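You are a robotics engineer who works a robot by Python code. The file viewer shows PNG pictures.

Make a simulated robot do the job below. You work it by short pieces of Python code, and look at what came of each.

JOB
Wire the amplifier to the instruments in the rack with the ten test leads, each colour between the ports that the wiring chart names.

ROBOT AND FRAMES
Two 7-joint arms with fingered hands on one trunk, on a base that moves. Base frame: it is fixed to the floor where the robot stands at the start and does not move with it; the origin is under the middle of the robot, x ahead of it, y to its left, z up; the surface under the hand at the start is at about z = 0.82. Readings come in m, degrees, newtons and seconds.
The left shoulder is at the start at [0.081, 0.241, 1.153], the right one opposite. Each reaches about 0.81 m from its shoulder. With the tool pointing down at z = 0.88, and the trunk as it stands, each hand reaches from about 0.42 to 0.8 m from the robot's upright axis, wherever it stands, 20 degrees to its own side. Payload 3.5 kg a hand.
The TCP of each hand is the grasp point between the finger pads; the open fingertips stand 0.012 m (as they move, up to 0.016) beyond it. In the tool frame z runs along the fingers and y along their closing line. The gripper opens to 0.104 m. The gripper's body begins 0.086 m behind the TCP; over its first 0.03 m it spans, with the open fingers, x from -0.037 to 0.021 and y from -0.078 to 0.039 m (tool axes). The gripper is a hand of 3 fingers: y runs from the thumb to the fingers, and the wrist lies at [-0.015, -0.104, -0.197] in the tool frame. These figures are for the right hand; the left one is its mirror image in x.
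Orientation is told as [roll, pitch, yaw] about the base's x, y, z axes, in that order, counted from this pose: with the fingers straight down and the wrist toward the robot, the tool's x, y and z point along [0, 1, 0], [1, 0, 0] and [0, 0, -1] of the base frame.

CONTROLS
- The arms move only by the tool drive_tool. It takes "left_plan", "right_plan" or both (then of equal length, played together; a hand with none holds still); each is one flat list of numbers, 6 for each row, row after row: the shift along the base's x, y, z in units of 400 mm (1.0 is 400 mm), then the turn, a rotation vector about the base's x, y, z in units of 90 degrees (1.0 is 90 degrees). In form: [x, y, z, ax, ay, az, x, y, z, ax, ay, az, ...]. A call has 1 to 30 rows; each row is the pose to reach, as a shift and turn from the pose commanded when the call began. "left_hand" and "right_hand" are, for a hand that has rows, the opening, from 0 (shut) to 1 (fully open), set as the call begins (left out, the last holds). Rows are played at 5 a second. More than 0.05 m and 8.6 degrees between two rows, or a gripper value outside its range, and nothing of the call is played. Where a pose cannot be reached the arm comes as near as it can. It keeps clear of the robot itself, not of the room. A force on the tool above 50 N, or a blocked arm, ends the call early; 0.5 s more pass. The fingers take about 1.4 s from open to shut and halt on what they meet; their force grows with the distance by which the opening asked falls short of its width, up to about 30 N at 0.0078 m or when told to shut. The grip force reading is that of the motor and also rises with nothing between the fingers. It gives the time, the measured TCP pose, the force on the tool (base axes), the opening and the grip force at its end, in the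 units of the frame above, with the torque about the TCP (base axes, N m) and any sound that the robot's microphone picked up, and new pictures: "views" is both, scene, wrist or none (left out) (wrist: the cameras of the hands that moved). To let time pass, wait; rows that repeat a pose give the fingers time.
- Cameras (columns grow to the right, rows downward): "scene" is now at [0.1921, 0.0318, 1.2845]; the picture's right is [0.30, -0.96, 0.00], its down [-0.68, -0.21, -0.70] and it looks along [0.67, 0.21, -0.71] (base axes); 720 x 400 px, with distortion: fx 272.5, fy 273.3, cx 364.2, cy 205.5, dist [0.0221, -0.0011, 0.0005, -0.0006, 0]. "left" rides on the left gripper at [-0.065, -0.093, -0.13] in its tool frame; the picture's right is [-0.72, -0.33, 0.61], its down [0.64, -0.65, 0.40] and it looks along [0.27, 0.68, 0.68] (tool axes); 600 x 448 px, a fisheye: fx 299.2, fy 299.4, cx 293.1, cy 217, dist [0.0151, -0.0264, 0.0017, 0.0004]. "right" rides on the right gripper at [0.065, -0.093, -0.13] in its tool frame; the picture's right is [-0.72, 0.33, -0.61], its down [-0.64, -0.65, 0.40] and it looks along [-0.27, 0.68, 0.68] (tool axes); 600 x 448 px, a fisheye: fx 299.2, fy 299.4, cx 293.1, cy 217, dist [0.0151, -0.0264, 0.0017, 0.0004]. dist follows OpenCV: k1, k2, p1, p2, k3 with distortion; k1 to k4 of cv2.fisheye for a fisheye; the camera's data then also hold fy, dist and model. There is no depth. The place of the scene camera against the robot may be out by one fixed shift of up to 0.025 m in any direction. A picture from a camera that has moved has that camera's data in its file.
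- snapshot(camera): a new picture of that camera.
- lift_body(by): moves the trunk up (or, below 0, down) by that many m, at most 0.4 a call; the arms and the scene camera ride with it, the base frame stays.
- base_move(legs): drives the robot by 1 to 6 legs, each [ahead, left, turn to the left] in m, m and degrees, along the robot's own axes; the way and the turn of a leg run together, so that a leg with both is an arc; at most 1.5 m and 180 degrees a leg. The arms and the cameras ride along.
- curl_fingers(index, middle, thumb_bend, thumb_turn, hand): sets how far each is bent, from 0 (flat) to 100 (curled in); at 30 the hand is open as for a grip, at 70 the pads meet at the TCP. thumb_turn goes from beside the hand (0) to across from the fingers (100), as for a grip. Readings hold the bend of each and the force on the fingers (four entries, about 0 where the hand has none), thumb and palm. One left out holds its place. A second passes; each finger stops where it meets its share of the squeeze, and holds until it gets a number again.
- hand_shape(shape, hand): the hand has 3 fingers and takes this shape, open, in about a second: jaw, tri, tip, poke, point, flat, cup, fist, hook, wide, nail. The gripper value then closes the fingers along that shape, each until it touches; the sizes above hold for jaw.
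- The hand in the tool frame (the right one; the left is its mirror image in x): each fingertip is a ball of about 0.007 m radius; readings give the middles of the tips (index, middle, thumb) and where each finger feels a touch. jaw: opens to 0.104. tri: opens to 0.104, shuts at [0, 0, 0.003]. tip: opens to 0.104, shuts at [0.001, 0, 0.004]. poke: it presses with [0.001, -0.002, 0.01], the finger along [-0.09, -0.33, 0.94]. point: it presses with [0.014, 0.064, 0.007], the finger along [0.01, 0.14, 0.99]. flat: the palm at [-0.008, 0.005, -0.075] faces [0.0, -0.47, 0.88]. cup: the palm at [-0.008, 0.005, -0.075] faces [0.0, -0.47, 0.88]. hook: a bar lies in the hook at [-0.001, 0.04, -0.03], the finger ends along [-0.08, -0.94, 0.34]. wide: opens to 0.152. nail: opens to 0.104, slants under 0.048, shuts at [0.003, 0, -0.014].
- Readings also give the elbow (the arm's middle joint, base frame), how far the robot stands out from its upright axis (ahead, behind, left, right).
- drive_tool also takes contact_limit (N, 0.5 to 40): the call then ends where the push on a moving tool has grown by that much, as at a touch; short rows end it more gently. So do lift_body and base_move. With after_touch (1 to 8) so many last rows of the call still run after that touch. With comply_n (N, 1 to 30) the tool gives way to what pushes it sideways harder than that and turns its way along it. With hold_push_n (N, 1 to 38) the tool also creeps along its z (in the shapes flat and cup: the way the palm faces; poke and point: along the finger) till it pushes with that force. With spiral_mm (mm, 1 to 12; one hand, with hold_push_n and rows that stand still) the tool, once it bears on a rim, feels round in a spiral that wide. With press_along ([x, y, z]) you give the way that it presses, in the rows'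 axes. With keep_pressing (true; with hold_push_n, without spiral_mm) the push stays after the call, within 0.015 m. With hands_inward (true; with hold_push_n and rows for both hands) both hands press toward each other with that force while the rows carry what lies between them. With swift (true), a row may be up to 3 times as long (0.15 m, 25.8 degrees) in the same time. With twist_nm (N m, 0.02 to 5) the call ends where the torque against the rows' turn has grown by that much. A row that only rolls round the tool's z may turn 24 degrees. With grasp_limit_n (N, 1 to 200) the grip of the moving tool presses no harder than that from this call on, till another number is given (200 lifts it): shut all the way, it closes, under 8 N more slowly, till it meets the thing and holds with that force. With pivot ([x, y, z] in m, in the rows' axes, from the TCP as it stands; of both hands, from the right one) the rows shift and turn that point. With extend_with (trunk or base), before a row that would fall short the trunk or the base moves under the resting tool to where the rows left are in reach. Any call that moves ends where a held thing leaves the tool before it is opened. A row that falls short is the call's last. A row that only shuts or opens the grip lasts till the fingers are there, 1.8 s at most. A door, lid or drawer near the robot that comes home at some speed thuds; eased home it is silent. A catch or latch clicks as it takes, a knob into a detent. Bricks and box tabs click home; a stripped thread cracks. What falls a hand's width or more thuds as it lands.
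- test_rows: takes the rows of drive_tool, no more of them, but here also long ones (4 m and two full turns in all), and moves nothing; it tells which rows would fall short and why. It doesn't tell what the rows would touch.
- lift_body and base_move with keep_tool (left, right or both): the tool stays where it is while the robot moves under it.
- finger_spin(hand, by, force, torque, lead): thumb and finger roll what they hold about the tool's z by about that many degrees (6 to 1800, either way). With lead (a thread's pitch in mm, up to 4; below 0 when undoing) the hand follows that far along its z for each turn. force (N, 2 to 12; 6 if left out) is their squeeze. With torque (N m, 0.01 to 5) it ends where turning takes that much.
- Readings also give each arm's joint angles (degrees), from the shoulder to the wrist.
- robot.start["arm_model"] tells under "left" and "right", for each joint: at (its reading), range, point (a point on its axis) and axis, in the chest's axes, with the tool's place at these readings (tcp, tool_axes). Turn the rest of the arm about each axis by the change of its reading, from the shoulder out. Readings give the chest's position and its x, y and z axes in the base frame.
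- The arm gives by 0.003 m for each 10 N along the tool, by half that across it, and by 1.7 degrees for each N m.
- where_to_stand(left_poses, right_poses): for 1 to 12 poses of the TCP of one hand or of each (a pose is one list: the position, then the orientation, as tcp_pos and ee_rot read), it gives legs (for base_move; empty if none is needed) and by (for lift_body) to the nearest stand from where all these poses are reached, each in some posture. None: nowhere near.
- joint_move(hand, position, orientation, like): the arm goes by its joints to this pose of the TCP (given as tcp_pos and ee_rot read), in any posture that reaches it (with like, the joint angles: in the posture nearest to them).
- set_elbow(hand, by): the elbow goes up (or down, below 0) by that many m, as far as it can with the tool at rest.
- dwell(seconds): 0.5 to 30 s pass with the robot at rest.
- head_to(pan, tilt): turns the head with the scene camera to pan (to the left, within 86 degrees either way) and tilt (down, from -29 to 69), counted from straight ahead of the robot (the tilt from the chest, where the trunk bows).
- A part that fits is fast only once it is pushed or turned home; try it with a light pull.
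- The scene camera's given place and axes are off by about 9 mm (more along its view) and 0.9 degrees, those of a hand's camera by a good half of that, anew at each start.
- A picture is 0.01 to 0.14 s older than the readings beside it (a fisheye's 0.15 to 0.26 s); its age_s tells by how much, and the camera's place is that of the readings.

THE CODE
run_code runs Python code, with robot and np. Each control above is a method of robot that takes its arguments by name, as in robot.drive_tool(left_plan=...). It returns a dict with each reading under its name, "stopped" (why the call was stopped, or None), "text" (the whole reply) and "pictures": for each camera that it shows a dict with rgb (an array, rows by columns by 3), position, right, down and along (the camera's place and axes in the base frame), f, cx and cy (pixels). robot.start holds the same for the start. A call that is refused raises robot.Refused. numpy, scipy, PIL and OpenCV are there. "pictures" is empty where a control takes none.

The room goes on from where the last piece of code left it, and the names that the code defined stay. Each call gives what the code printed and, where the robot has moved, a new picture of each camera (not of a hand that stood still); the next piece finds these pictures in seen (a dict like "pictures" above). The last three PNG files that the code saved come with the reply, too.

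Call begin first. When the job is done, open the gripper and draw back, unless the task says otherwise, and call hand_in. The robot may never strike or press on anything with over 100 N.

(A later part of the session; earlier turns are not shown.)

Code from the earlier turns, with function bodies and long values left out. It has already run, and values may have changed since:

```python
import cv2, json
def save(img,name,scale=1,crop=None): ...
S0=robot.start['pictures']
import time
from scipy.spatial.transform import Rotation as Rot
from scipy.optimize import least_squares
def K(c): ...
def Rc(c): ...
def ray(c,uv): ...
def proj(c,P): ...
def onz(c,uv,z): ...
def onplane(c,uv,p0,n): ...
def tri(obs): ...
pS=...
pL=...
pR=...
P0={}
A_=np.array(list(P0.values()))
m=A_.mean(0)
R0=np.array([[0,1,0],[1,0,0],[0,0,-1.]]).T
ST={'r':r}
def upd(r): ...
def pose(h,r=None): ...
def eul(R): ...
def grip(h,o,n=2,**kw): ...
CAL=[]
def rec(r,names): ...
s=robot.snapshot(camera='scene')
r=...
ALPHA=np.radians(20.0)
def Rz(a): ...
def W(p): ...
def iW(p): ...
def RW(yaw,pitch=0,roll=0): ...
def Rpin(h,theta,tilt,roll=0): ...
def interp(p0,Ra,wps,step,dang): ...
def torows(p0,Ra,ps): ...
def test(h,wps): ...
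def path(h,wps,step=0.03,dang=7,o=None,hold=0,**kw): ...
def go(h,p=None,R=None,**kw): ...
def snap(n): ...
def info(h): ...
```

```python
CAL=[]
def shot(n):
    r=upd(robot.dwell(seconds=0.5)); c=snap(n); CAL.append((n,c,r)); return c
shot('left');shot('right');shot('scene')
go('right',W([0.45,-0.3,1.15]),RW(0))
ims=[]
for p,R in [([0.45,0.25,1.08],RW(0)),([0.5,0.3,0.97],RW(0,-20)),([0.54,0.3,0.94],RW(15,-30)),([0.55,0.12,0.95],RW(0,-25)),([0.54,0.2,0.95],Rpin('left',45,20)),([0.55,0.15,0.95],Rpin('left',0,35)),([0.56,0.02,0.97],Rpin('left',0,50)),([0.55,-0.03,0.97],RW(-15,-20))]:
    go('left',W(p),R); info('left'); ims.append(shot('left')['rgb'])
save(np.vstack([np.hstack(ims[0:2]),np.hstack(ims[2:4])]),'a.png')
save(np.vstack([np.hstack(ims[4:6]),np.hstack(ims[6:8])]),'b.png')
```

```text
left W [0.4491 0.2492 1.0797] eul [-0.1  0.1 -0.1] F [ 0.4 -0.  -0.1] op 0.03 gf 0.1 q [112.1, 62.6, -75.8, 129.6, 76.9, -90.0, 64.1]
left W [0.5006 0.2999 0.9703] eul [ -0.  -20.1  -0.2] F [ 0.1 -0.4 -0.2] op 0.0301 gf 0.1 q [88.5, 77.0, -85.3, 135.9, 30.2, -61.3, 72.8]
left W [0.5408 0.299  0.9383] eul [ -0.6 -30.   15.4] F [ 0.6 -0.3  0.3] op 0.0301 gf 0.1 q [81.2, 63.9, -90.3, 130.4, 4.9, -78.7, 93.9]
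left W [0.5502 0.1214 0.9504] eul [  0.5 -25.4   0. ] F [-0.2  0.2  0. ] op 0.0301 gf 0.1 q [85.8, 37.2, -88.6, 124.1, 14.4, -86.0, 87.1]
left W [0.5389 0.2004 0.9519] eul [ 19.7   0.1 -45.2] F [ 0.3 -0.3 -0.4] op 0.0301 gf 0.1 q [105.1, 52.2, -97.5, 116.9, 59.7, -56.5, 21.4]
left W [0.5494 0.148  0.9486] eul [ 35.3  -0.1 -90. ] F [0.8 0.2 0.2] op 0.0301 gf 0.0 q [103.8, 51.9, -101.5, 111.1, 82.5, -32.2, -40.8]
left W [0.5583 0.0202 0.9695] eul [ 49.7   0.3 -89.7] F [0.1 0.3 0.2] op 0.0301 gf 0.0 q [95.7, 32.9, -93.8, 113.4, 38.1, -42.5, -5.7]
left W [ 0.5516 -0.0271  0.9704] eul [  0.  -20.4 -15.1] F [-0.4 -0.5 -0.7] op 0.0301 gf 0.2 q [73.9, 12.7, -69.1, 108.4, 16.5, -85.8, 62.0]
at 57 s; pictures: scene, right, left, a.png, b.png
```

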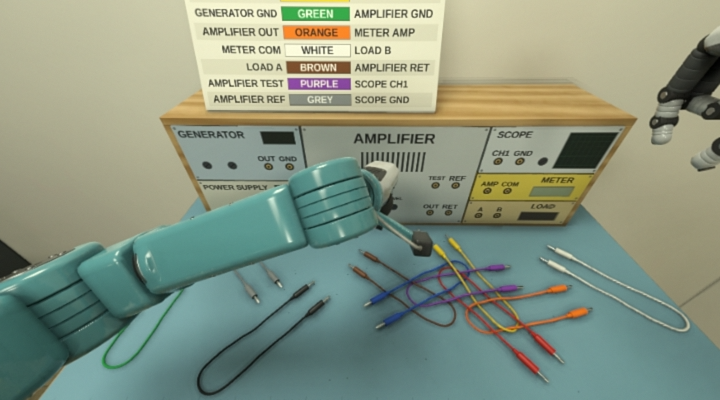

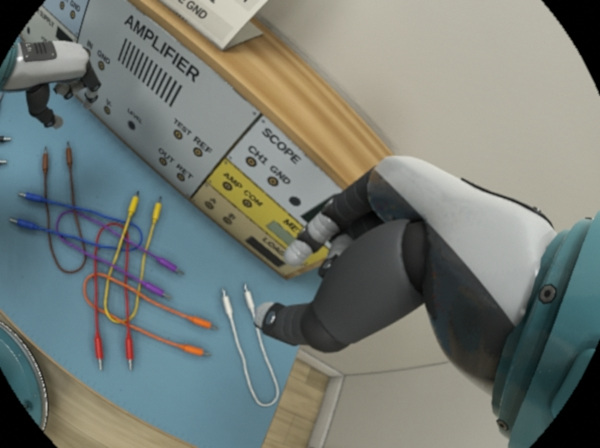

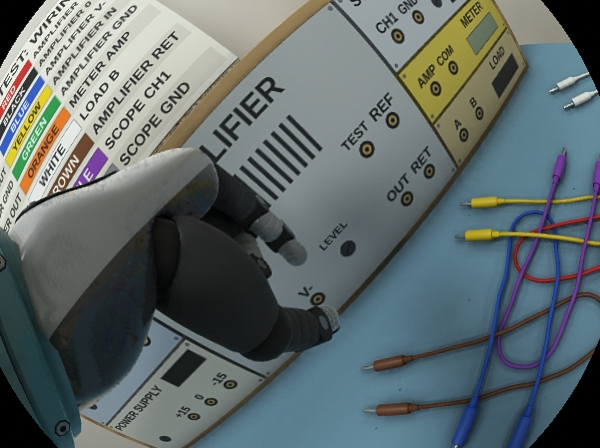

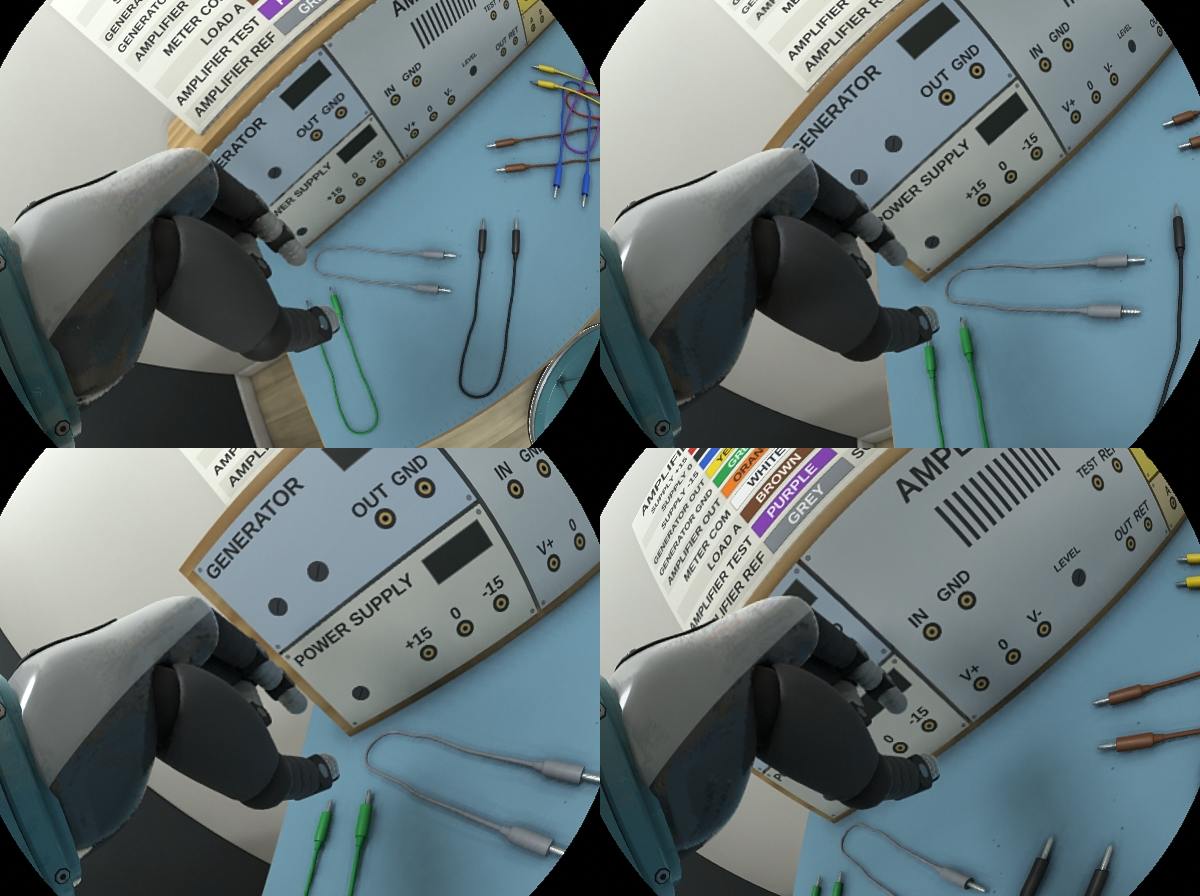

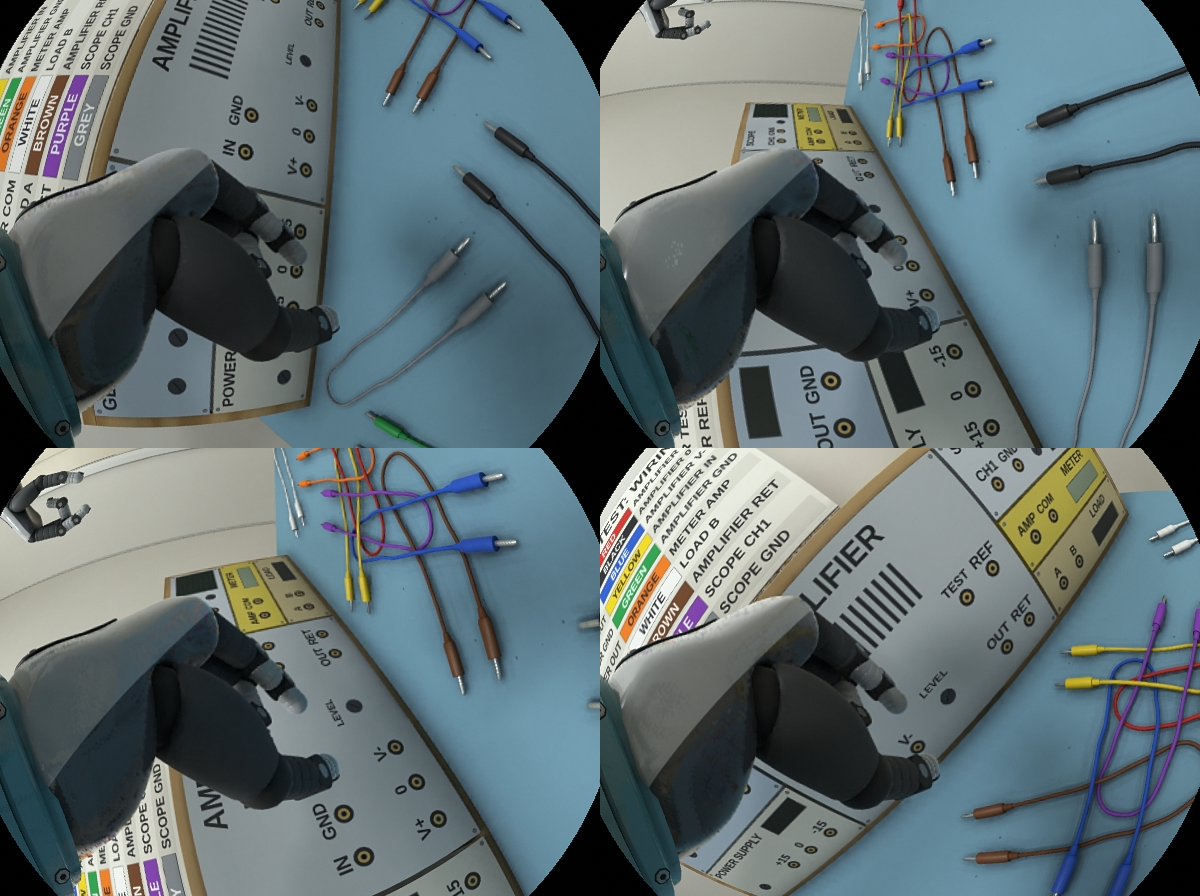

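```python
go('left',W([0.47,0.33,1.05]),RW(-20,-10))
ims=[]
for p,R in [([0.45,-0.3,1.08],RW(0)),([0.5,-0.36,0.97],RW(0,-20)),([0.54,-0.36,0.94],RW(-10,-30)),([0.55,-0.22,0.95],RW(0,-25)),([0.54,-0.3,0.95],Rpin('right',-45,20)),([0.55,-0.25,0.95],Rpin('right',0,35)),([0.56,-0.02,0.97],Rpin('right',0,50)),([0.55,0.0,0.97],RW(15,-20))]:
    go('right',W(p),R); info('right'); ims.append(shot('right')['rgb'])
go('right',W([0.47,-0.36,1.05]),RW(20,-10))
shot('right');shot('left')
for pan,tilt in [(0,40),(-20,50),(20,30),(0,55)]:
    upd(robot.head_to(pan=pan,tilt=tilt)); shot('scene')
save(np.vstack([np.hstack(ims[0:2]),np.hstack(ims[2:4])]),'a.png')
save(np.vstack([np.hstack(ims[4:6]),np.hstack(ims[6:8])]),'b.png')
```

```text
right W [ 0.4503 -0.299   1.0786] eul [0.  0.  0.3] F [ 0.9 -0.8 -0.1] op 0.0316 gf 0.0 q [106.5, 76.9, -68.9, 130.4, 78.9, -88.5, 53.6]
right W [ 0.5023 -0.3608  0.9711] eul [  0.2 -20.   -0.2] F [ 0.5 -1.  -0.7] op 0.0316 gf 0.0 q [85.2, 92.9, -83.0, 132.9, 35.6, -47.5, 65.1]
right W [ 0.5389 -0.36    0.9402] eul [ -0.1 -30.1 -10. ] F [ 0.  -0.2  0.2] op 0.0316 gf 0.0 q [78.2, 83.5, -88.2, 130.3, 4.0, -57.8, 91.5]
right W [ 0.5505 -0.2186  0.9509] eul [ -0.3 -25.    0.1] F [-0.3 -0.5  0. ] op 0.0316 gf 0.0 q [87.0, 62.4, -89.7, 131.8, 16.1, -71.8, 84.8]
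right W [ 0.5392 -0.2997  0.9517] eul [-19.8   0.   45.3] F [-1.1  0.8  0.2] op 0.0316 gf 0.1 q [104.6, 73.1, -97.1, 116.6, 69.6, -50.3, 1.2]
right W [ 0.5496 -0.249   0.9485] eul [-35.   -0.3  90. ] F [-0.7 -0.1  0.8] op 0.0316 gf 0.1 q [99.2, 71.7, -95.9, 109.9, 103.9, -36.3, -70.7]
right W [ 0.5611 -0.0208  0.9693] eul [-49.7   0.2  89.8] F [ 0.3 -0.4 -0.3] op 0.0316 gf 0.2 q [92.3, 38.3, -90.4, 116.9, 37.0, -45.0, -6.7]
right W [0.5496 0.0009 0.9716] eul [  0.2 -20.1  15. ] F [-1.4 -0.1  0.6] op 0.0316 gf 0.0 q [72.7, 22.4, -67.2, 116.3, 18.4, -87.2, 63.3]
at 89 s; pictures: scene, right, left, a.png, b.png
```

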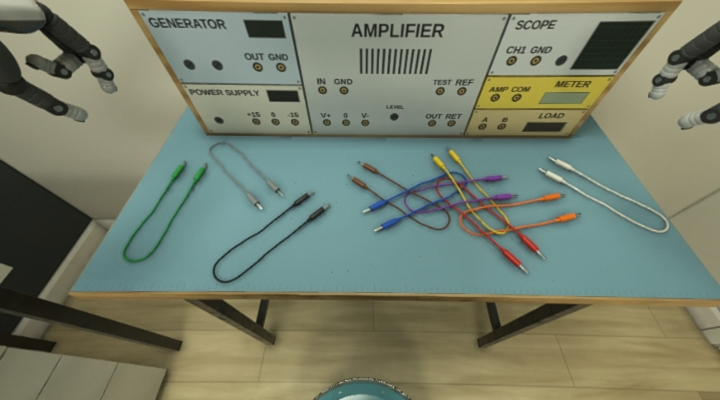

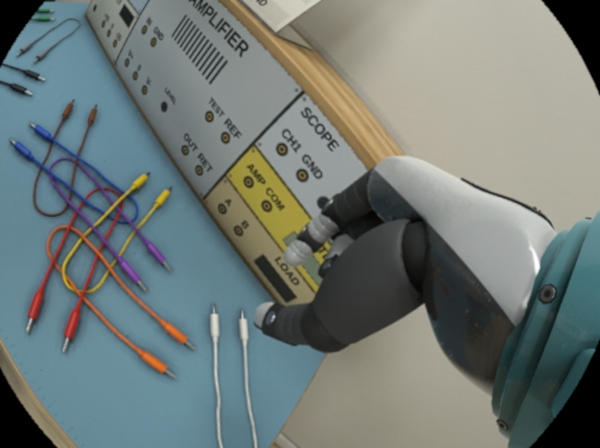

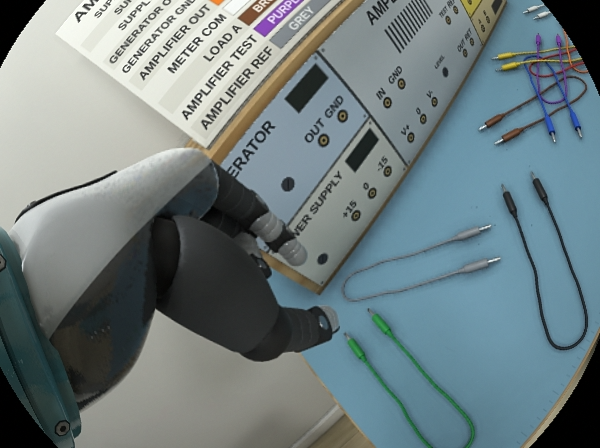

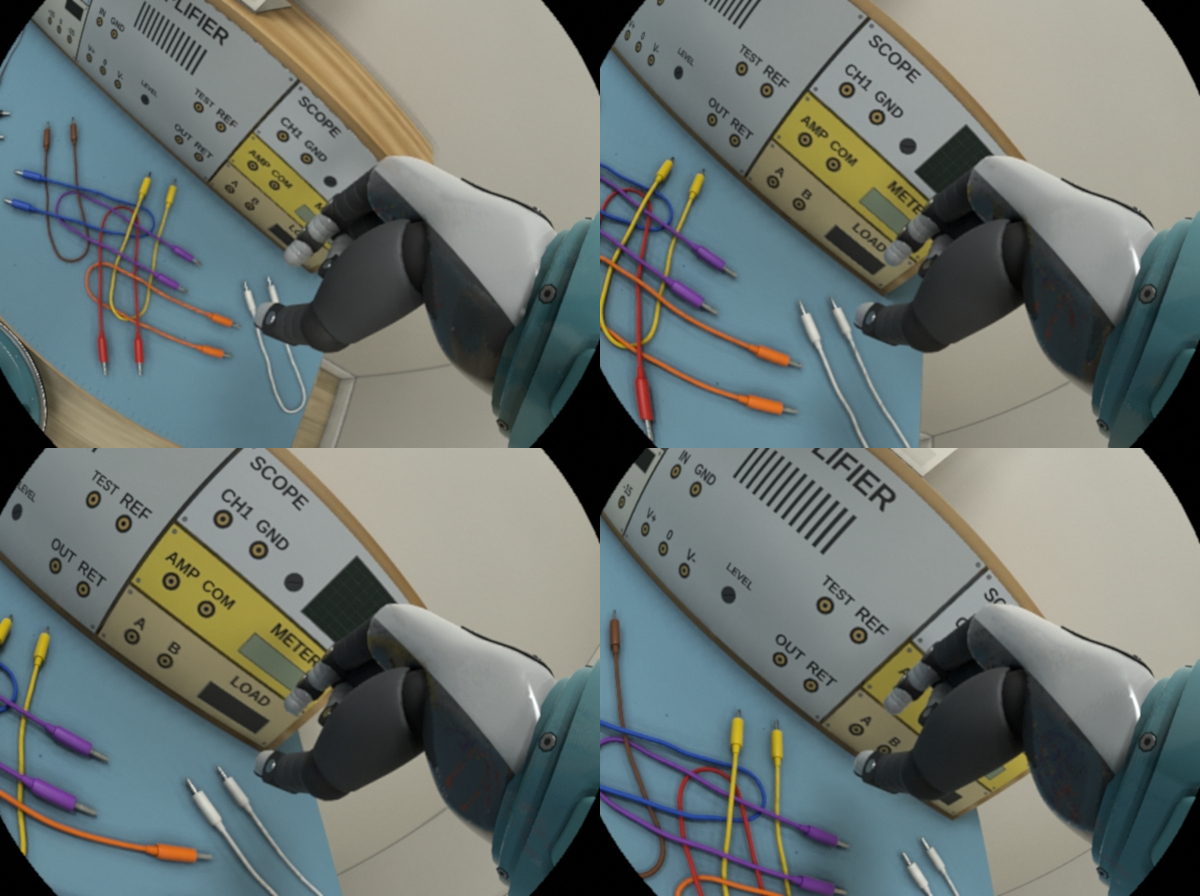

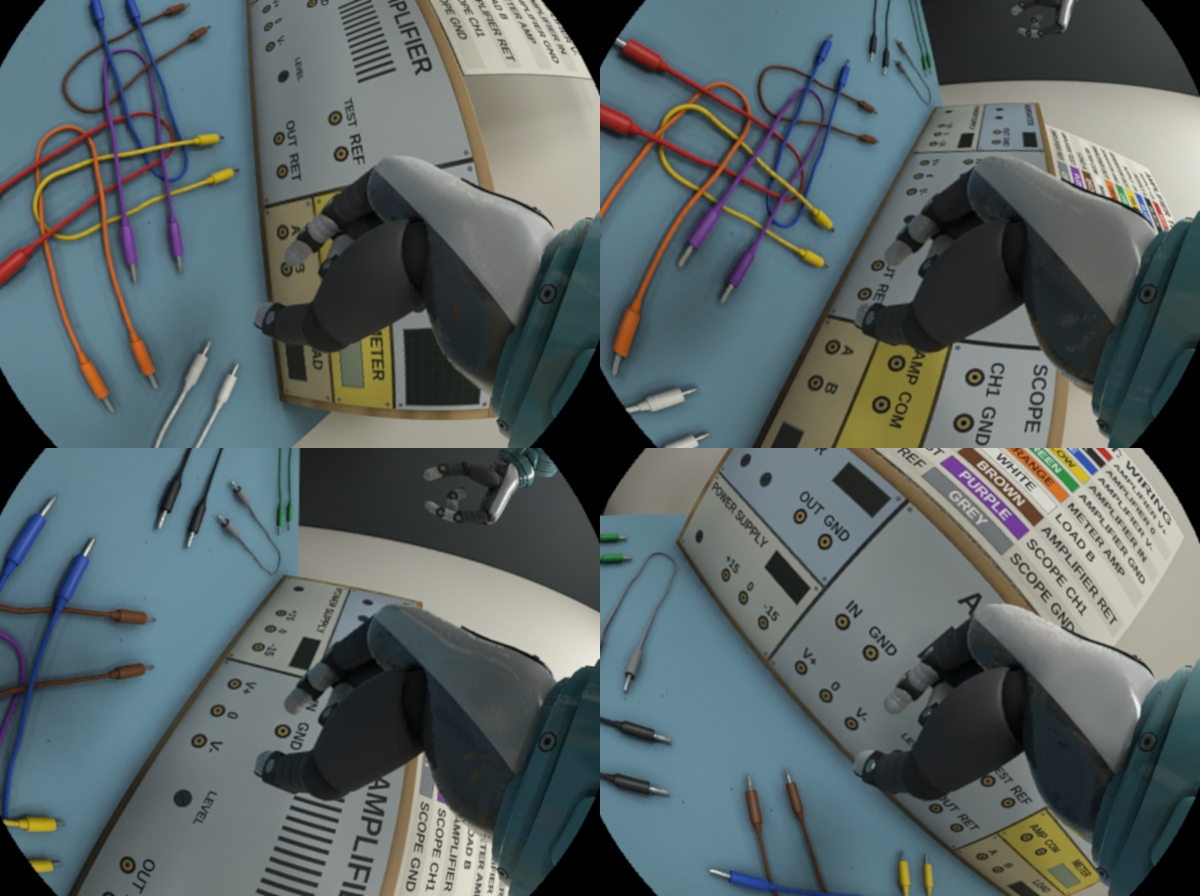

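```python
SOCK={k:W([0.66,y,z]) for k,(y,z) in dict(gOUT=(.196,.99),gGND=(.155,.99),pP=(.237,.88),p0=(.196,.88),pM=(.155,.88),IN=(.088,.954),aGND=(.047,.954),VP=(.088,.88),a0=(.047,.88),VM=(.006,.88),TEST=(-.137,.954),REF=(-.178,.954),OUT=(-.137,.88),RET=(-.178,.88),CH1=(-.245,1.016),sGND=(-.285,1.016),AMP=(-.245,.947),COM=(-.285,.947),A=(-.245,.878),B=(-.285,.878)).items()}
COR={n:np.zeros(6) for n in ['left','right','scene']}
def cc(n,c,cor=None):
    cor=COR[n] if cor is None else cor
    R=Rc(c); U,_,V=np.linalg.svd(R); R=U@V
    d=dict(c); d['position']=c['position']+R@cor[:3]; R2=R@Rot.from_rotvec(cor[3:6]).as_matrix()
    d['right'],d['down'],d['along']=R2.T
    return d
def rect(c,p0,ex,ey,nx,ny,s,interp=cv2.INTER_CUBIC):
    gx,gy=np.meshgrid((np.arange(nx)-(nx-1)/2)*s,(np.arange(ny)-(ny-1)/2)*s)
    P=p0+gx[...,None]*ex+gy[...,None]*ey
    uv=proj(c,P.reshape(-1,3)).reshape(ny,nx,2).astype(np.float32)
    return cv2.remap(c['rgb'],uv[...,0],uv[...,1],interp)
EX=W([0,-1,0]);EY=np.array([0,0,-1.])
c=cc('left',CAL[5][1]); pt=rect(c,SOCK['gOUT'],EX,EY,200,200,0.00025)
c=cc('left',CAL[9][1]); pt2=rect(c,SOCK['IN'],EX,EY,200,200,0.00025)
save(np.hstack([pt,pt2]),'a.png',2)
```

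```text
at 89 s; pictures: a.png
```

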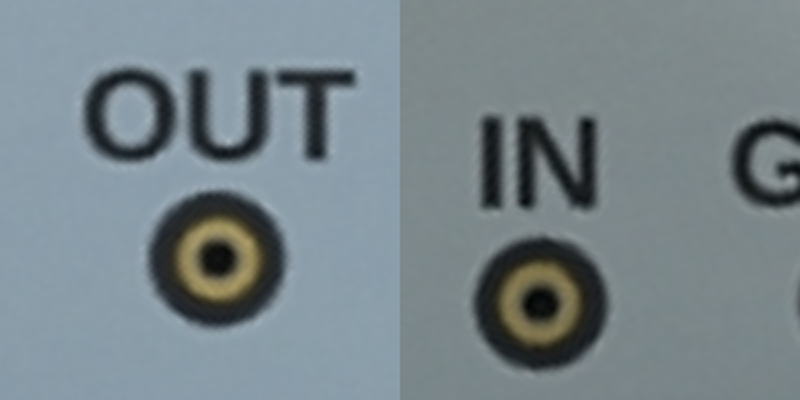

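```python
SS=0.0004
def templ(blur):
    n=55;g=(np.arange(n*4)-(n*4-1)/2)*SS/4; rr=np.hypot(*np.meshgrid(g,g))
    t=np.where(rr<0.0024,15,np.where(rr<0.0053,160,np.where(rr<0.0085,45,150))).astype(np.float32)
    t=cv2.resize(t,(n,n),interpolation=cv2.INTER_AREA)
    return cv2.GaussianBlur(t,(0,0),blur)
def findsock(c,P,win=0.016,thr=0.8):
    d=P-c['position'];dist=np.linalg.norm(d)
    if d@c['along']<0.3*dist: return None
    uv=proj(c,P);H,Wd=c['rgb'].shape[:2]
    if not(10<uv[0]<Wd-10 and 10<uv[1]<H-10): return None
    if abs(d@W([1,0,0]))/dist<0.45: return None
    n=55+2*int(win/SS); im=rect(c,P,EX,EY,n,n,SS).astype(np.float32); g=im[...,0]*0.6+im[...,1]*0.4
    m=cv2.matchTemplate(g,templ(max(1,0.7*dist/c['f']/SS)),cv2.TM_CCOEFF_NORMED)
    j,i=np.unravel_index(m.argmax(),m.shape)
    if m[j,i]<thr or i in(0,m.shape[1]-1) or j in (0,m.shape[0]-1): return None
    dx=0.5*(m[j,i-1]-m[j,i+1])/(m[j,i-1]-2*m[j,i]+m[j,i+1]);dy=0.5*(m[j-1,i]-m[j+1,i])/(m[j-1,i]-2*m[j,i]+m[j+1,i])
    Q=P+EX*(i+dx-(m.shape[1]-1)/2)*SS+EY*(j+dy-(m.shape[0]-1)/2)*SS
    return proj(c,Q),m[j,i],Q
names=list(SOCK)
def detect(cams,win):
    O=[]
    for i,(n,c,r) in enumerate(CAL):
        if n not in cams: continue
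        c2=cc(n,c)
        for k in names:
            f=findsock(c2,SOCK[k],win)
            if f: O.append((i,k,f[0]))
    return O
def BA(O,cams,pervw=True):
    idx=sorted(set(o[0] for o in O)); by={i:[o for o in O if o[0]==i] for i in idx}
    x0=np.r_[np.concatenate([SOCK[k] for k in names]),np.concatenate([COR[n] for n in cams]),np.zeros(6*len(idx))]
    def f(x,det=False):
        S=x[:60].reshape(20,3);res=[];pr=[]
        for a,i in enumerate(idx):
            n,c,r=CAL[i];j=cams.index(n);e=x[60+6*len(cams)+6*a:][:6]
            c2=cc(n,c,x[60+6*j:66+6*j]+(e if pervw else 0))
            res.append((proj(c2,S[[names.index(o[1]) for o in by[i]]])-np.array([o[2] for o in by[i]])).ravel()/0.2)
            pr.append(e/np.r_[[0.0005]*3,[0.002]*3])
        if det: return res
        return np.concatenate(res+pr+[x[60:60+6*len(cams)]/np.tile(np.r_[[0.02]*3,[0.03]*3],len(cams))])
    s=least_squares(f,x0,loss='soft_l1',f_scale=2,x_scale=1e-3,max_nfev=25)
    x=s.x
    for a,k in enumerate(names): SOCK[k]=x[3*a:3*a+3]
    for j,n in enumerate(cams): COR[n]=x[60+6*j:66+6*j]; print(n,COR[n][:3]*1000,np.degrees(COR[n][3:]))
    for a,(i,rs) in enumerate(zip(idx,f(x,True))):
        e=x[60+6*len(cams)+6*a:][:6]
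        print(i,CAL[i][0],len(rs)//2,'rms',round(float(np.sqrt(np.mean(rs**2))*0.2),2),np.round(e[:3]*1000,1),np.round(np.degrees(e[3:]),2))
t=time.time()
O=detect(['left','right'],0.02);print(len(O))
import io,contextlib
with contextlib.redirect_stdout(io.StringIO()): BA(O,['left','right'])
O=detect(['left','right'],0.006);print(len(O));BA(O,['left','right'])
for k in names: print(k,iW(SOCK[k]))
print(time.time()-t)
```

```text
203
241
left [-2.4992 -3.4224  9.0832] [-0.2825  0.0479 -0.077 ]
right [ 1.2426 -4.4631 -1.4889] [-0.0962  0.1738  0.0617]
0 left 20 rms 0.05 [-0.3  0.1 -0.4] [-0.01  0.01  0.02]
3 left 15 rms 0.03 [ 0.1 -0.2  0.1] [-0.03  0.01  0.  ]
4 left 11 rms 0.05 [-0.4  0.5 -0.5] [-0.01  0.05  0.02]
5 left 9 rms 0.05 [0.4 0.3 0.3] [-0.1  -0.03  0.03]
6 left 12 rms 0.04 [ 0.3  0.3 -0.5] [-0.07  0.03  0.04]
7 left 8 rms 0.05 [ 0.  -0.7  0.7] [ 0.11 -0.02 -0.04]
8 left 10 rms 0.04 [-0.   0.   0.6] [ 0.03 -0.04 -0.01]
9 left 12 rms 0.03 [-0.   0.1 -0.2] [ 0.01 -0.04 -0.04]
10 left 14 rms 0.05 [-0.1 -0.5 -0.1] [ 0.1   0.01 -0.06]
11 right 18 rms 0.04 [ 0.5  0.2 -0.3] [ 0.03  0.05 -0.01]
12 right 13 rms 0.03 [-0.3  0.  -0.1] [ 0.04 -0.11  0.01]
13 right 10 rms 0.04 [ 0.3  0.1 -0.6] [ 0.03 -0.03  0.02]
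14 right 11 rms 0.04 [-0.6 -0.3 -0. ] [ 0.01 -0.04 -0.02]
15 right 8 rms 0.05 [0.3 0.  0.2] [ 0.04  0.07 -0.07]
16 right 13 rms 0.05 [-0.4 -0.1  1. ] [-0.05 -0.01  0.08]
17 right 8 rms 0.03 [0.  0.4 0.2] [-0.17  0.02 -0.01]
18 right 17 rms 0.04 [ 0.1 -0.5 -0.5] [ 0.04  0.05 -0.02]
19 right 18 rms 0.04 [-0.   0.1  0.2] [0.   0.   0.01]
20 left 14 rms 0.03 [ 0.1 -0.1  0.1] [-0.03  0.03  0.04]
gOUT [0.672  0.1993 0.9823]
gGND [0.6722 0.1571 0.9824]
pP [0.6719 0.2412 0.862 ]
p0 [0.672  0.1992 0.8621]
pM [0.6721 0.157  0.8621]
IN [0.6724 0.087  0.9383]
aGND [0.6725 0.0449 0.9384]
VP [0.6723 0.0869 0.8622]
a0 [0.6724 0.0448 0.8623]
VM [0.6726 0.0028 0.8623]
TEST [ 0.6732 -0.1433  0.9385]
REF [ 0.6734 -0.1854  0.9386]
OUT [ 0.673  -0.1434  0.8625]
RET [ 0.6732 -0.1854  0.8625]
CH1 [ 0.6738 -0.2555  0.9967]
sGND [ 0.674  -0.2975  0.9967]
AMP [ 0.6736 -0.2554  0.9246]
COM [ 0.6737 -0.2975  0.9247]
A [ 0.6735 -0.2554  0.8545]
B [ 0.6736 -0.2974  0.8546]
30.705045223236084
at 89 s; pictures: none, as the robot has not moved
```

```python
ALPHA=np.radians(20.18);EX=W([0,-1,0]);NX=W([1,0,0])
print(np.array([iW(SOCK[k])[0] for k in names]))
# scene camera
ob=[]
for i,(n,c,r) in enumerate(CAL):
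    if n=='scene':
        for k in names:
            f=findsock(cc(n,c),SOCK[k],0.02,0.75)
            if f: ob.append((i,k,f[0],f[2]-SOCK[k]))
print(len(ob),[(o[0],o[1],np.round(iW(o[3])*1000)) for o in ob[::8]])
def f(x): return np.concatenate([proj(cc('scene',CAL[i][1],x),SOCK[k])-uv for i,k,uv,_ in ob])
s=least_squares(f,np.zeros(6),loss='soft_l1',f_scale=0.3,x_scale=1e-3);COR['scene']=s.x;print(s.x,np.median(abs(s.fun)),np.sqrt(np.mean(s.fun**2)))
def ortho(c,x,y,z,w,h,s):
    return rect(c,W([x,y,z]),EX,-NX,int(w/s),int(h/s),s)
from scipy import ndimage as ndi
def hp(a):
    a=a.astype(np.float32);a=cv2.GaussianBlur(a,(0,0),1);a=a-cv2.GaussianBlur(a,(0,0),10);return (a/np.sqrt((a**2).sum())).ravel()
for nm,(x,y),(i,j) in [('brown cable',(0.53,-0.03),(9,10)),('brown cable',(0.53,-0.03),(10,18)),('grey cable',(0.62,0.26),(5,7)),('black',(0.43,0.17),(3,7)),('blue',(0.48,-0.08),(15,10))]:
    zs=np.arange(0.80,0.84,0.0005)
    sc=[hp(ortho(cc(*CAL[i][:2]),x,y,z,0.06,0.06,0.0005))@hp(ortho(cc(*CAL[j][:2]),x,y,z,0.06,0.06,0.0005)) for z in zs]
    print(nm,zs[np.argmax(sc)],max(sc))
save(ortho(cc(*CAL[-1][:2]),0.5,-0.03,0.822,1.1,0.42,0.0008),'a.png')
```

```text
[0.6726 0.6727 0.6726 0.6726 0.6726 0.6727 0.6727 0.6726 0.6726 0.6726 0.6728 0.6728 0.6726 0.6726 0.673  0.673  0.6728 0.6728 0.6726 0.6727]
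34 [(2, 'gOUT', array([ 0., 15., 18.])), (2, 'a0', array([-0., 14., 19.])), (21, 'aGND', array([-0., 14., 19.])), (23, 'gOUT', array([-0., 12., 17.])), (23, 'a0', array([ 0., 11., 19.]))]
[-0.0007  0.0073  0.0125 -0.0144  0.0235  0.0178] 0.22431509157590312 0.2556222360562608
brown cable 0.8244999999999973 0.84560335
brown cable 0.8269999999999971 0.9521345
grey cable 0.827999999999997 0.31904143
black 0.8114999999999988 0.96745574
blue 0.8179999999999981 0.53317803
at 89 s; pictures: a.png
```

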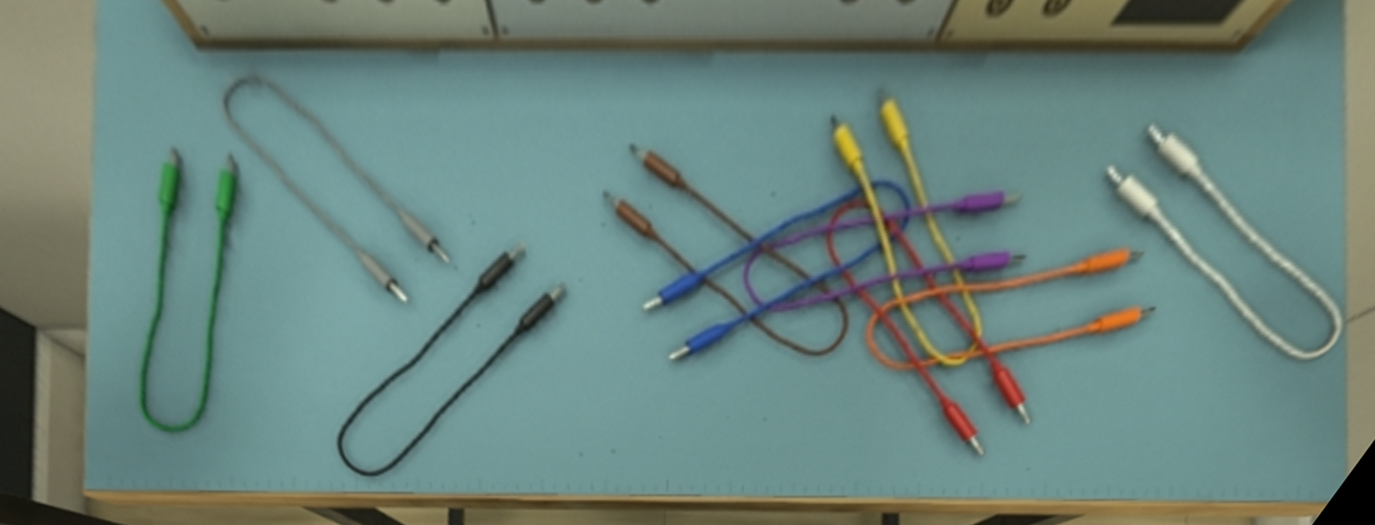

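```python
def grid(im,x,y,w,h,s,step=0.01):
    im=im.copy();H,Wd=im.shape[:2]
    for v in np.arange(np.ceil((y-w/2)/step)*step,y+w/2,step):
        u=int(round((Wd-1)/2-(v-y)/s)); cv2.line(im,(u,0),(u,6),(255,255,255),1)
        if abs(round(v/step))%2==0: cv2.putText(im,'%d'%round(v*1000),(u-12,18),0,0.38,(255,255,255),1,cv2.LINE_AA)
    for v in np.arange(np.ceil((x-h/2)/step)*step,x+h/2,step):
        u=int(round((H-1)/2-(v-x)/s)); cv2.line(im,(0,u),(6,u),(255,255,255),1)
        if abs(round(v/step))%2==0: cv2.putText(im,'%d'%round(v*1000),(8,u+4),0,0.38,(255,255,255),1,cv2.LINE_AA)
    return im
def og(c,x,y,z,w,h,s,step=0.01): return grid(ortho(c,x,y,z,w,h,s),x,y,w,h,s,step)
ims=[og(cc(*CAL[i][:2]),0.55,0.02,0.826,0.12,0.11,0.0003) for i in (9,10,17)]
ims2=[og(cc(*CAL[i][:2]),0.5,0.17,0.826,0.18,0.15,0.00045) for i in (8,7,3)]
save(np.vstack([np.hstack(ims),np.hstack(ims2)]),'a.png')
ims=[og(cc(*CAL[i][:2]),0.49,-0.17,0.823,0.26,0.2,0.0004,0.02) for i in (15,16,10,14)]
save(np.vstack([np.hstack(ims[:2]),np.hstack(ims[2:])]),'b.png')
```

```text
at 89 s; pictures: a.png, b.png
```

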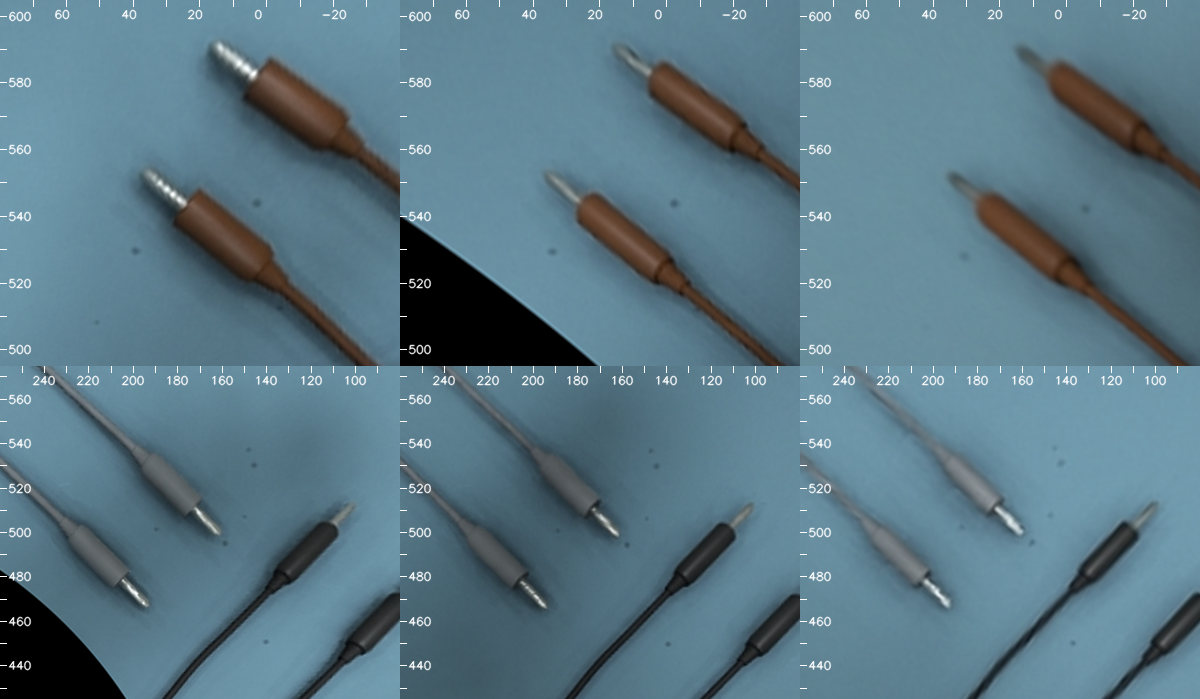

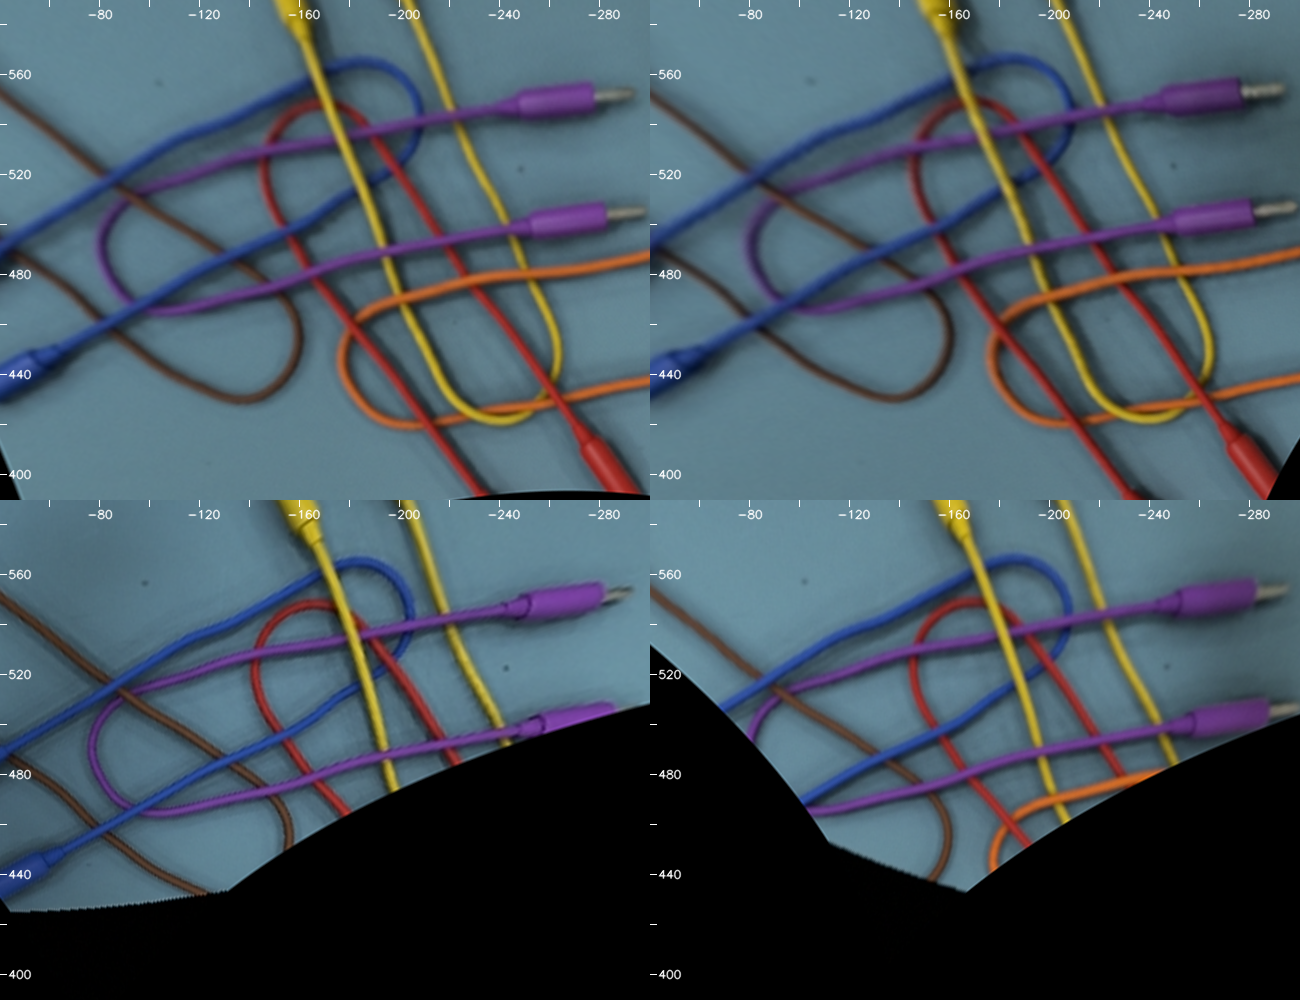

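```python
ZT=0.82
def tipmid(h,r=None):
    r=r or ST['r'];t=np.array(r[h+'_fingertips']);return (t[0]+t[2])/2
def tips(h,r=None):
    r=r or ST['r'];p,R=pose(h,r);return iW(p+np.array(r[h+'_fingertips'])@R.T)
TM=np.array([0,0,0.004])
def tcp_for(pW,R): return W(pW)-R@TM
def cam(n): return cc(n,snap(n))
TILT=38
R=Rpin('right',-44,TILT,-2)
path('right',[(W([0.47,-0.1,1.0]),Rpin('right',-55,25)),(tcp_for([0.489,0.123,0.87],R),R)],o=0.25)
info('right');print(tips('right'))
c=cam('right')
save(og(c,0.48,0.11,0.8255,0.14,0.12,0.0003),'a.png')
```

```text
right W [0.486  0.1235 0.8701] eul [-38.3   2.5  46. ] F [ 0.2 -0.4  0.1] op 0.0233 gf 0.2 q [80.2, -10.2, -93.6, 87.2, 21.6, -92.9, 38.8]
[[0.5007 0.135  0.8658]
 [0.4686 0.137  0.913 ]
 [0.4731 0.1081 0.8679]]
at 93 s; pictures: scene, right, a.png
```

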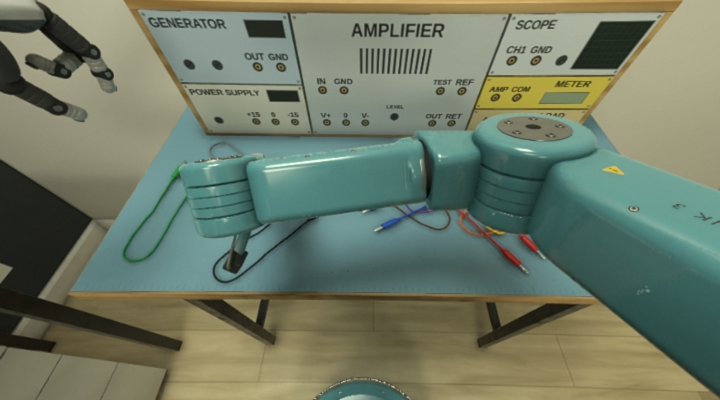

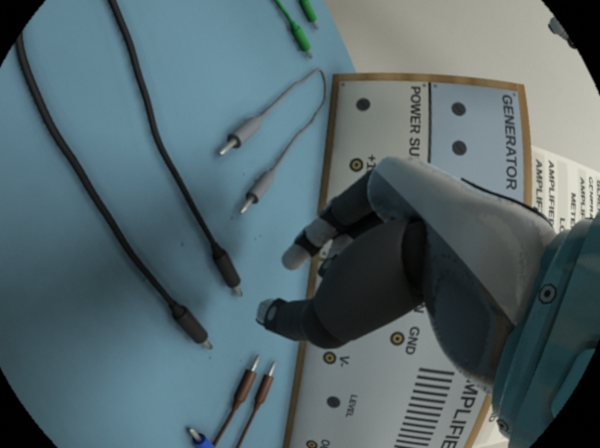

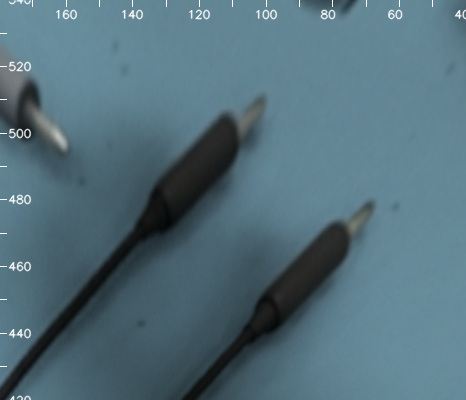

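```python
def Rlevel(h,theta,tilt):
    t=np.array(ST['r'][h+'_fingertips']);d=t[0]-t[2]
    R=Rpin(h,theta,tilt); dd=R@d; dd/=np.linalg.norm(dd)
    ax=np.cross(dd,R[:,1]); 
    return Rot.from_rotvec(ax).as_matrix()@R
R=Rlevel('right',-44,TILT)
tm=tipmid('right')
go('right',W([0.4895,0.1235,0.84])-R@tm,R);print(tips('right'))
r=go('right',W([0.4895,0.1235,0.823])-R@tm,R,step=0.002,contact_limit=2.5);print(tips('right'));info('right');print(r['text'][:200])
```

```text
[[0.5032 0.138  0.8391]
 [0.4694 0.1367 0.8851]
 [0.4765 0.1101 0.839 ]]
STOPPED: stopped in row 9 (right hand): the force on the tool changed by as much as was asked; the commanded pose now lies on the row's line, as far along as the tool got
[[0.5028 0.1377 0.829 ]
 [0.4685 0.1351 0.8749]
 [0.4752 0.108  0.8298]]
right W [0.4877 0.1242 0.832 ] eul [-37.9  -0.8  47.8] F [ 2.  -0.4  1. ] op 0.0259 gf 0.1 q [70.9, -8.0, -92.6, 86.5, 9.7, -88.1, 36.9]
t: 96.3
left_tcp_pos: [0.3311, 0.4687, 1.0518]
left_ee_rot: [0.0, -9.9, 0.2]
left_force: [0.3, 0.3, -0.6]
left_ft_torque: [-0.02, 0.01, 0.0]
left_opening: 0.0301
left_finger_force: 0.0
left_shape: tip
at 96 s; pictures: scene, right
```

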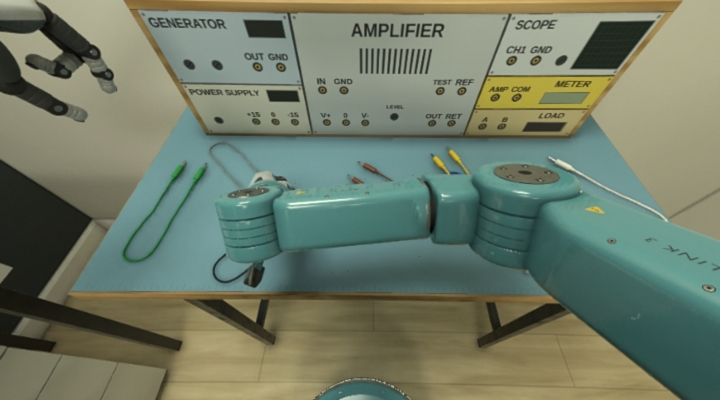

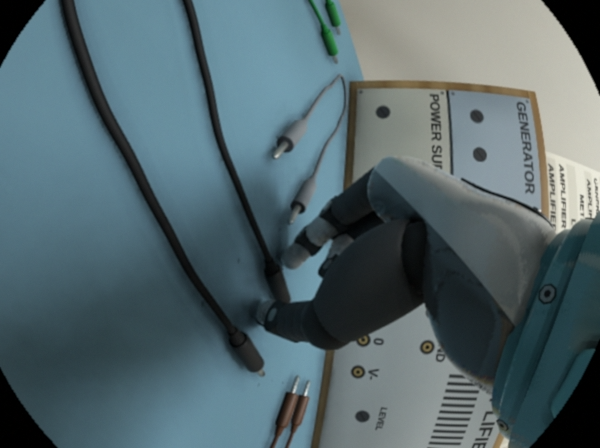

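```python
def rel(h,d,n=1,hold=0,rv=(0,0,0),**kw):
    d=W(d);rv=W(rv)/90;rows=[]
    for i in list(range(1,n+1))+[n]*hold: rows+=[float(x) for x in np.r_[d*i/n/0.4,rv*i/n]]
    return upd(robot.drive_tool(**{h+'_plan':rows},**kw))
def F(h,s=0.6):
    r=upd(robot.dwell(seconds=s));return iW(r[h+'_force'])
print(F('right'),tips('right')[[0,2],2])
for i in range(3):
    rel('right',[0,0,-0.001]);f=F('right');print(f,tips('right')[[0,2],2],ST['r']['right_finger forces'])
    if f[2]>3:break
print(ST['r']['text'])
```

```text
[0.4196 0.272  1.2   ] [0.829  0.8288]
[ 0.7316 -0.9081  4.    ] [0.8296 0.8292] [0.0, 0.1, 0.1, 0.0, 4.0, 0.1]
t: 97.8
left_tcp_pos: [0.331, 0.4686, 1.0518]
left_ee_rot: [0.0, -9.9, 0.2]
left_force: [-0.4, -0.8, -0.5]
left_mean force: [-0.02, -0.15, -0.07]
left_ft_torque: [0.01, 0.0, 0.0]
left_opening: 0.0301
left_finger_force: 0.1
left_shape: tip
left_bend: [57.0, 93.0, 58.0, 100.0]
left_finger forces: [0.0, 0.1, 0.0, 0.0, 0.0, 0.0]
left_fingertips: [[-0.0004, 0.0226, 0.004], [0.0093, -0.0038, -0.047], [0.0005, -0.0243, 0.0037]]
left_joint angles: [68.4, 81.2, -39.9, 125.2, 80.1, -64.3, 22.7]
left_elbow: [-0.0617, 0.5509, 1.1355]
right_tcp_pos: [0.4147, 0.285, 0.8325]
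right_ee_rot: [-38.1, -0.9, 68.1]
right_force: [1.0, -0.6, 4.0]
right_mean force: [0.55, 0.11, 3.72]
right_ft_torque: [-0.13, 0.01, 0.0]
right_opening: 0.0251
right_finger_force: 0.1
right_shape: tip
right_bend: [59.0, 93.0, 61.0, 100.0]
right_finger forces: [0.0, 0.1, 0.1, 0.0, 4.0, 0.1]
right_fingertips: [[0.0003, 0.0201, 0.0039], [-0.0094, -0.0042, -0.0471], [0.0012, -0.0212, 0.0028]]
right_touch: [-, -, [0.003, -0.0236, 0.0114]]
right_joint angles: [70.9, -8.0, -92.5, 86.5, 9.8, -88.2, 36.8]
right_elbow: [0.3767, -0.0342, 1.008]
trunk travel left (down, up): [-0.25, 0.504]
robot x, y, heading: [-0.0012, -0.0056, 21.8]
stands out: [0.522, 0.24, 0.605, 0.3]
chest position: [0.0574, 0.0233, 1.1564]
chest axes: [[0.9149, 0.3658, -0.1705], [-0.3713, 0.9285, 0.0001], [0.1583, 0.0632, 0.9854]]
head pan, tilt: [-0.1, 54.9]
at 98 s; pictures: scene
```

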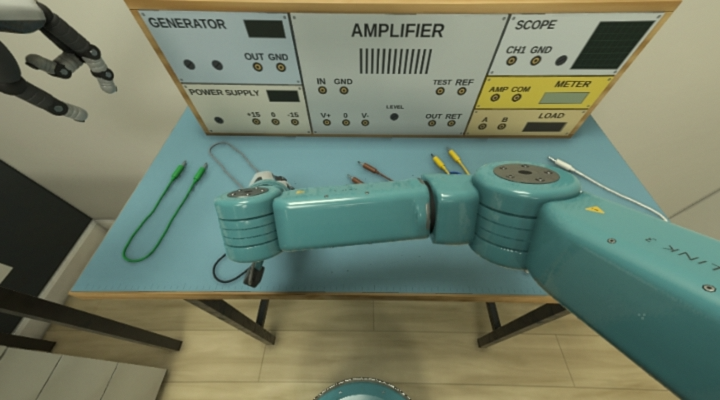

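```python
def fing(h):
    r=ST['r'];print(h,'op',r[h+'_opening'],'gf',r[h+'_finger_force'],'ff',r[h+'_finger forces'],'tips',r[h+'_fingertips'][0],r[h+'_fingertips'][2],'touch',r.get(h+'_touch'),'F',np.round(iW(r[h+'_force']),1))
rel('right',[0,0,0.0007])
grip('right',0,n=6,grasp_limit_n=15);fing('right');print(tips('right'))
c1=cam('right')
rel('right',[0,0,0.03],n=6);fing('right')
c2=cam('right')
save(np.hstack([c1['rgb'][200:380,200:380],c2['rgb'][200:380,200:380]]),'a.png',3)
```

```text
right op 0.0018 gf 14.7 ff [15.0, 0.1, 0.1, 0.0, 13.8, 0.0] tips [0.0008, 0.0083, 0.0049] [0.0005, -0.0094, 0.0031] touch [[0.0023, 0.0058, 0.0044], None, [0.0011, -0.0043, 0.0055]] F [-0.1  0.6  3.9]
[[0.4952 0.1293 0.8283]
 [0.4649 0.1406 0.8816]
 [0.4827 0.1167 0.8296]]
right op 0.0 gf 6.9 ff [6.2, 0.0, 0.0, 0.0, 6.3, 0.1] tips [0.0019, 0.0088, 0.0053] [0.0005, -0.0094, 0.0031] touch [[0.0019, 0.0054, 0.0053], None, [0.0019, -0.0044, 0.0065]] F [0.  0.  0.3]
at 102 s; pictures: scene, right, a.png
```

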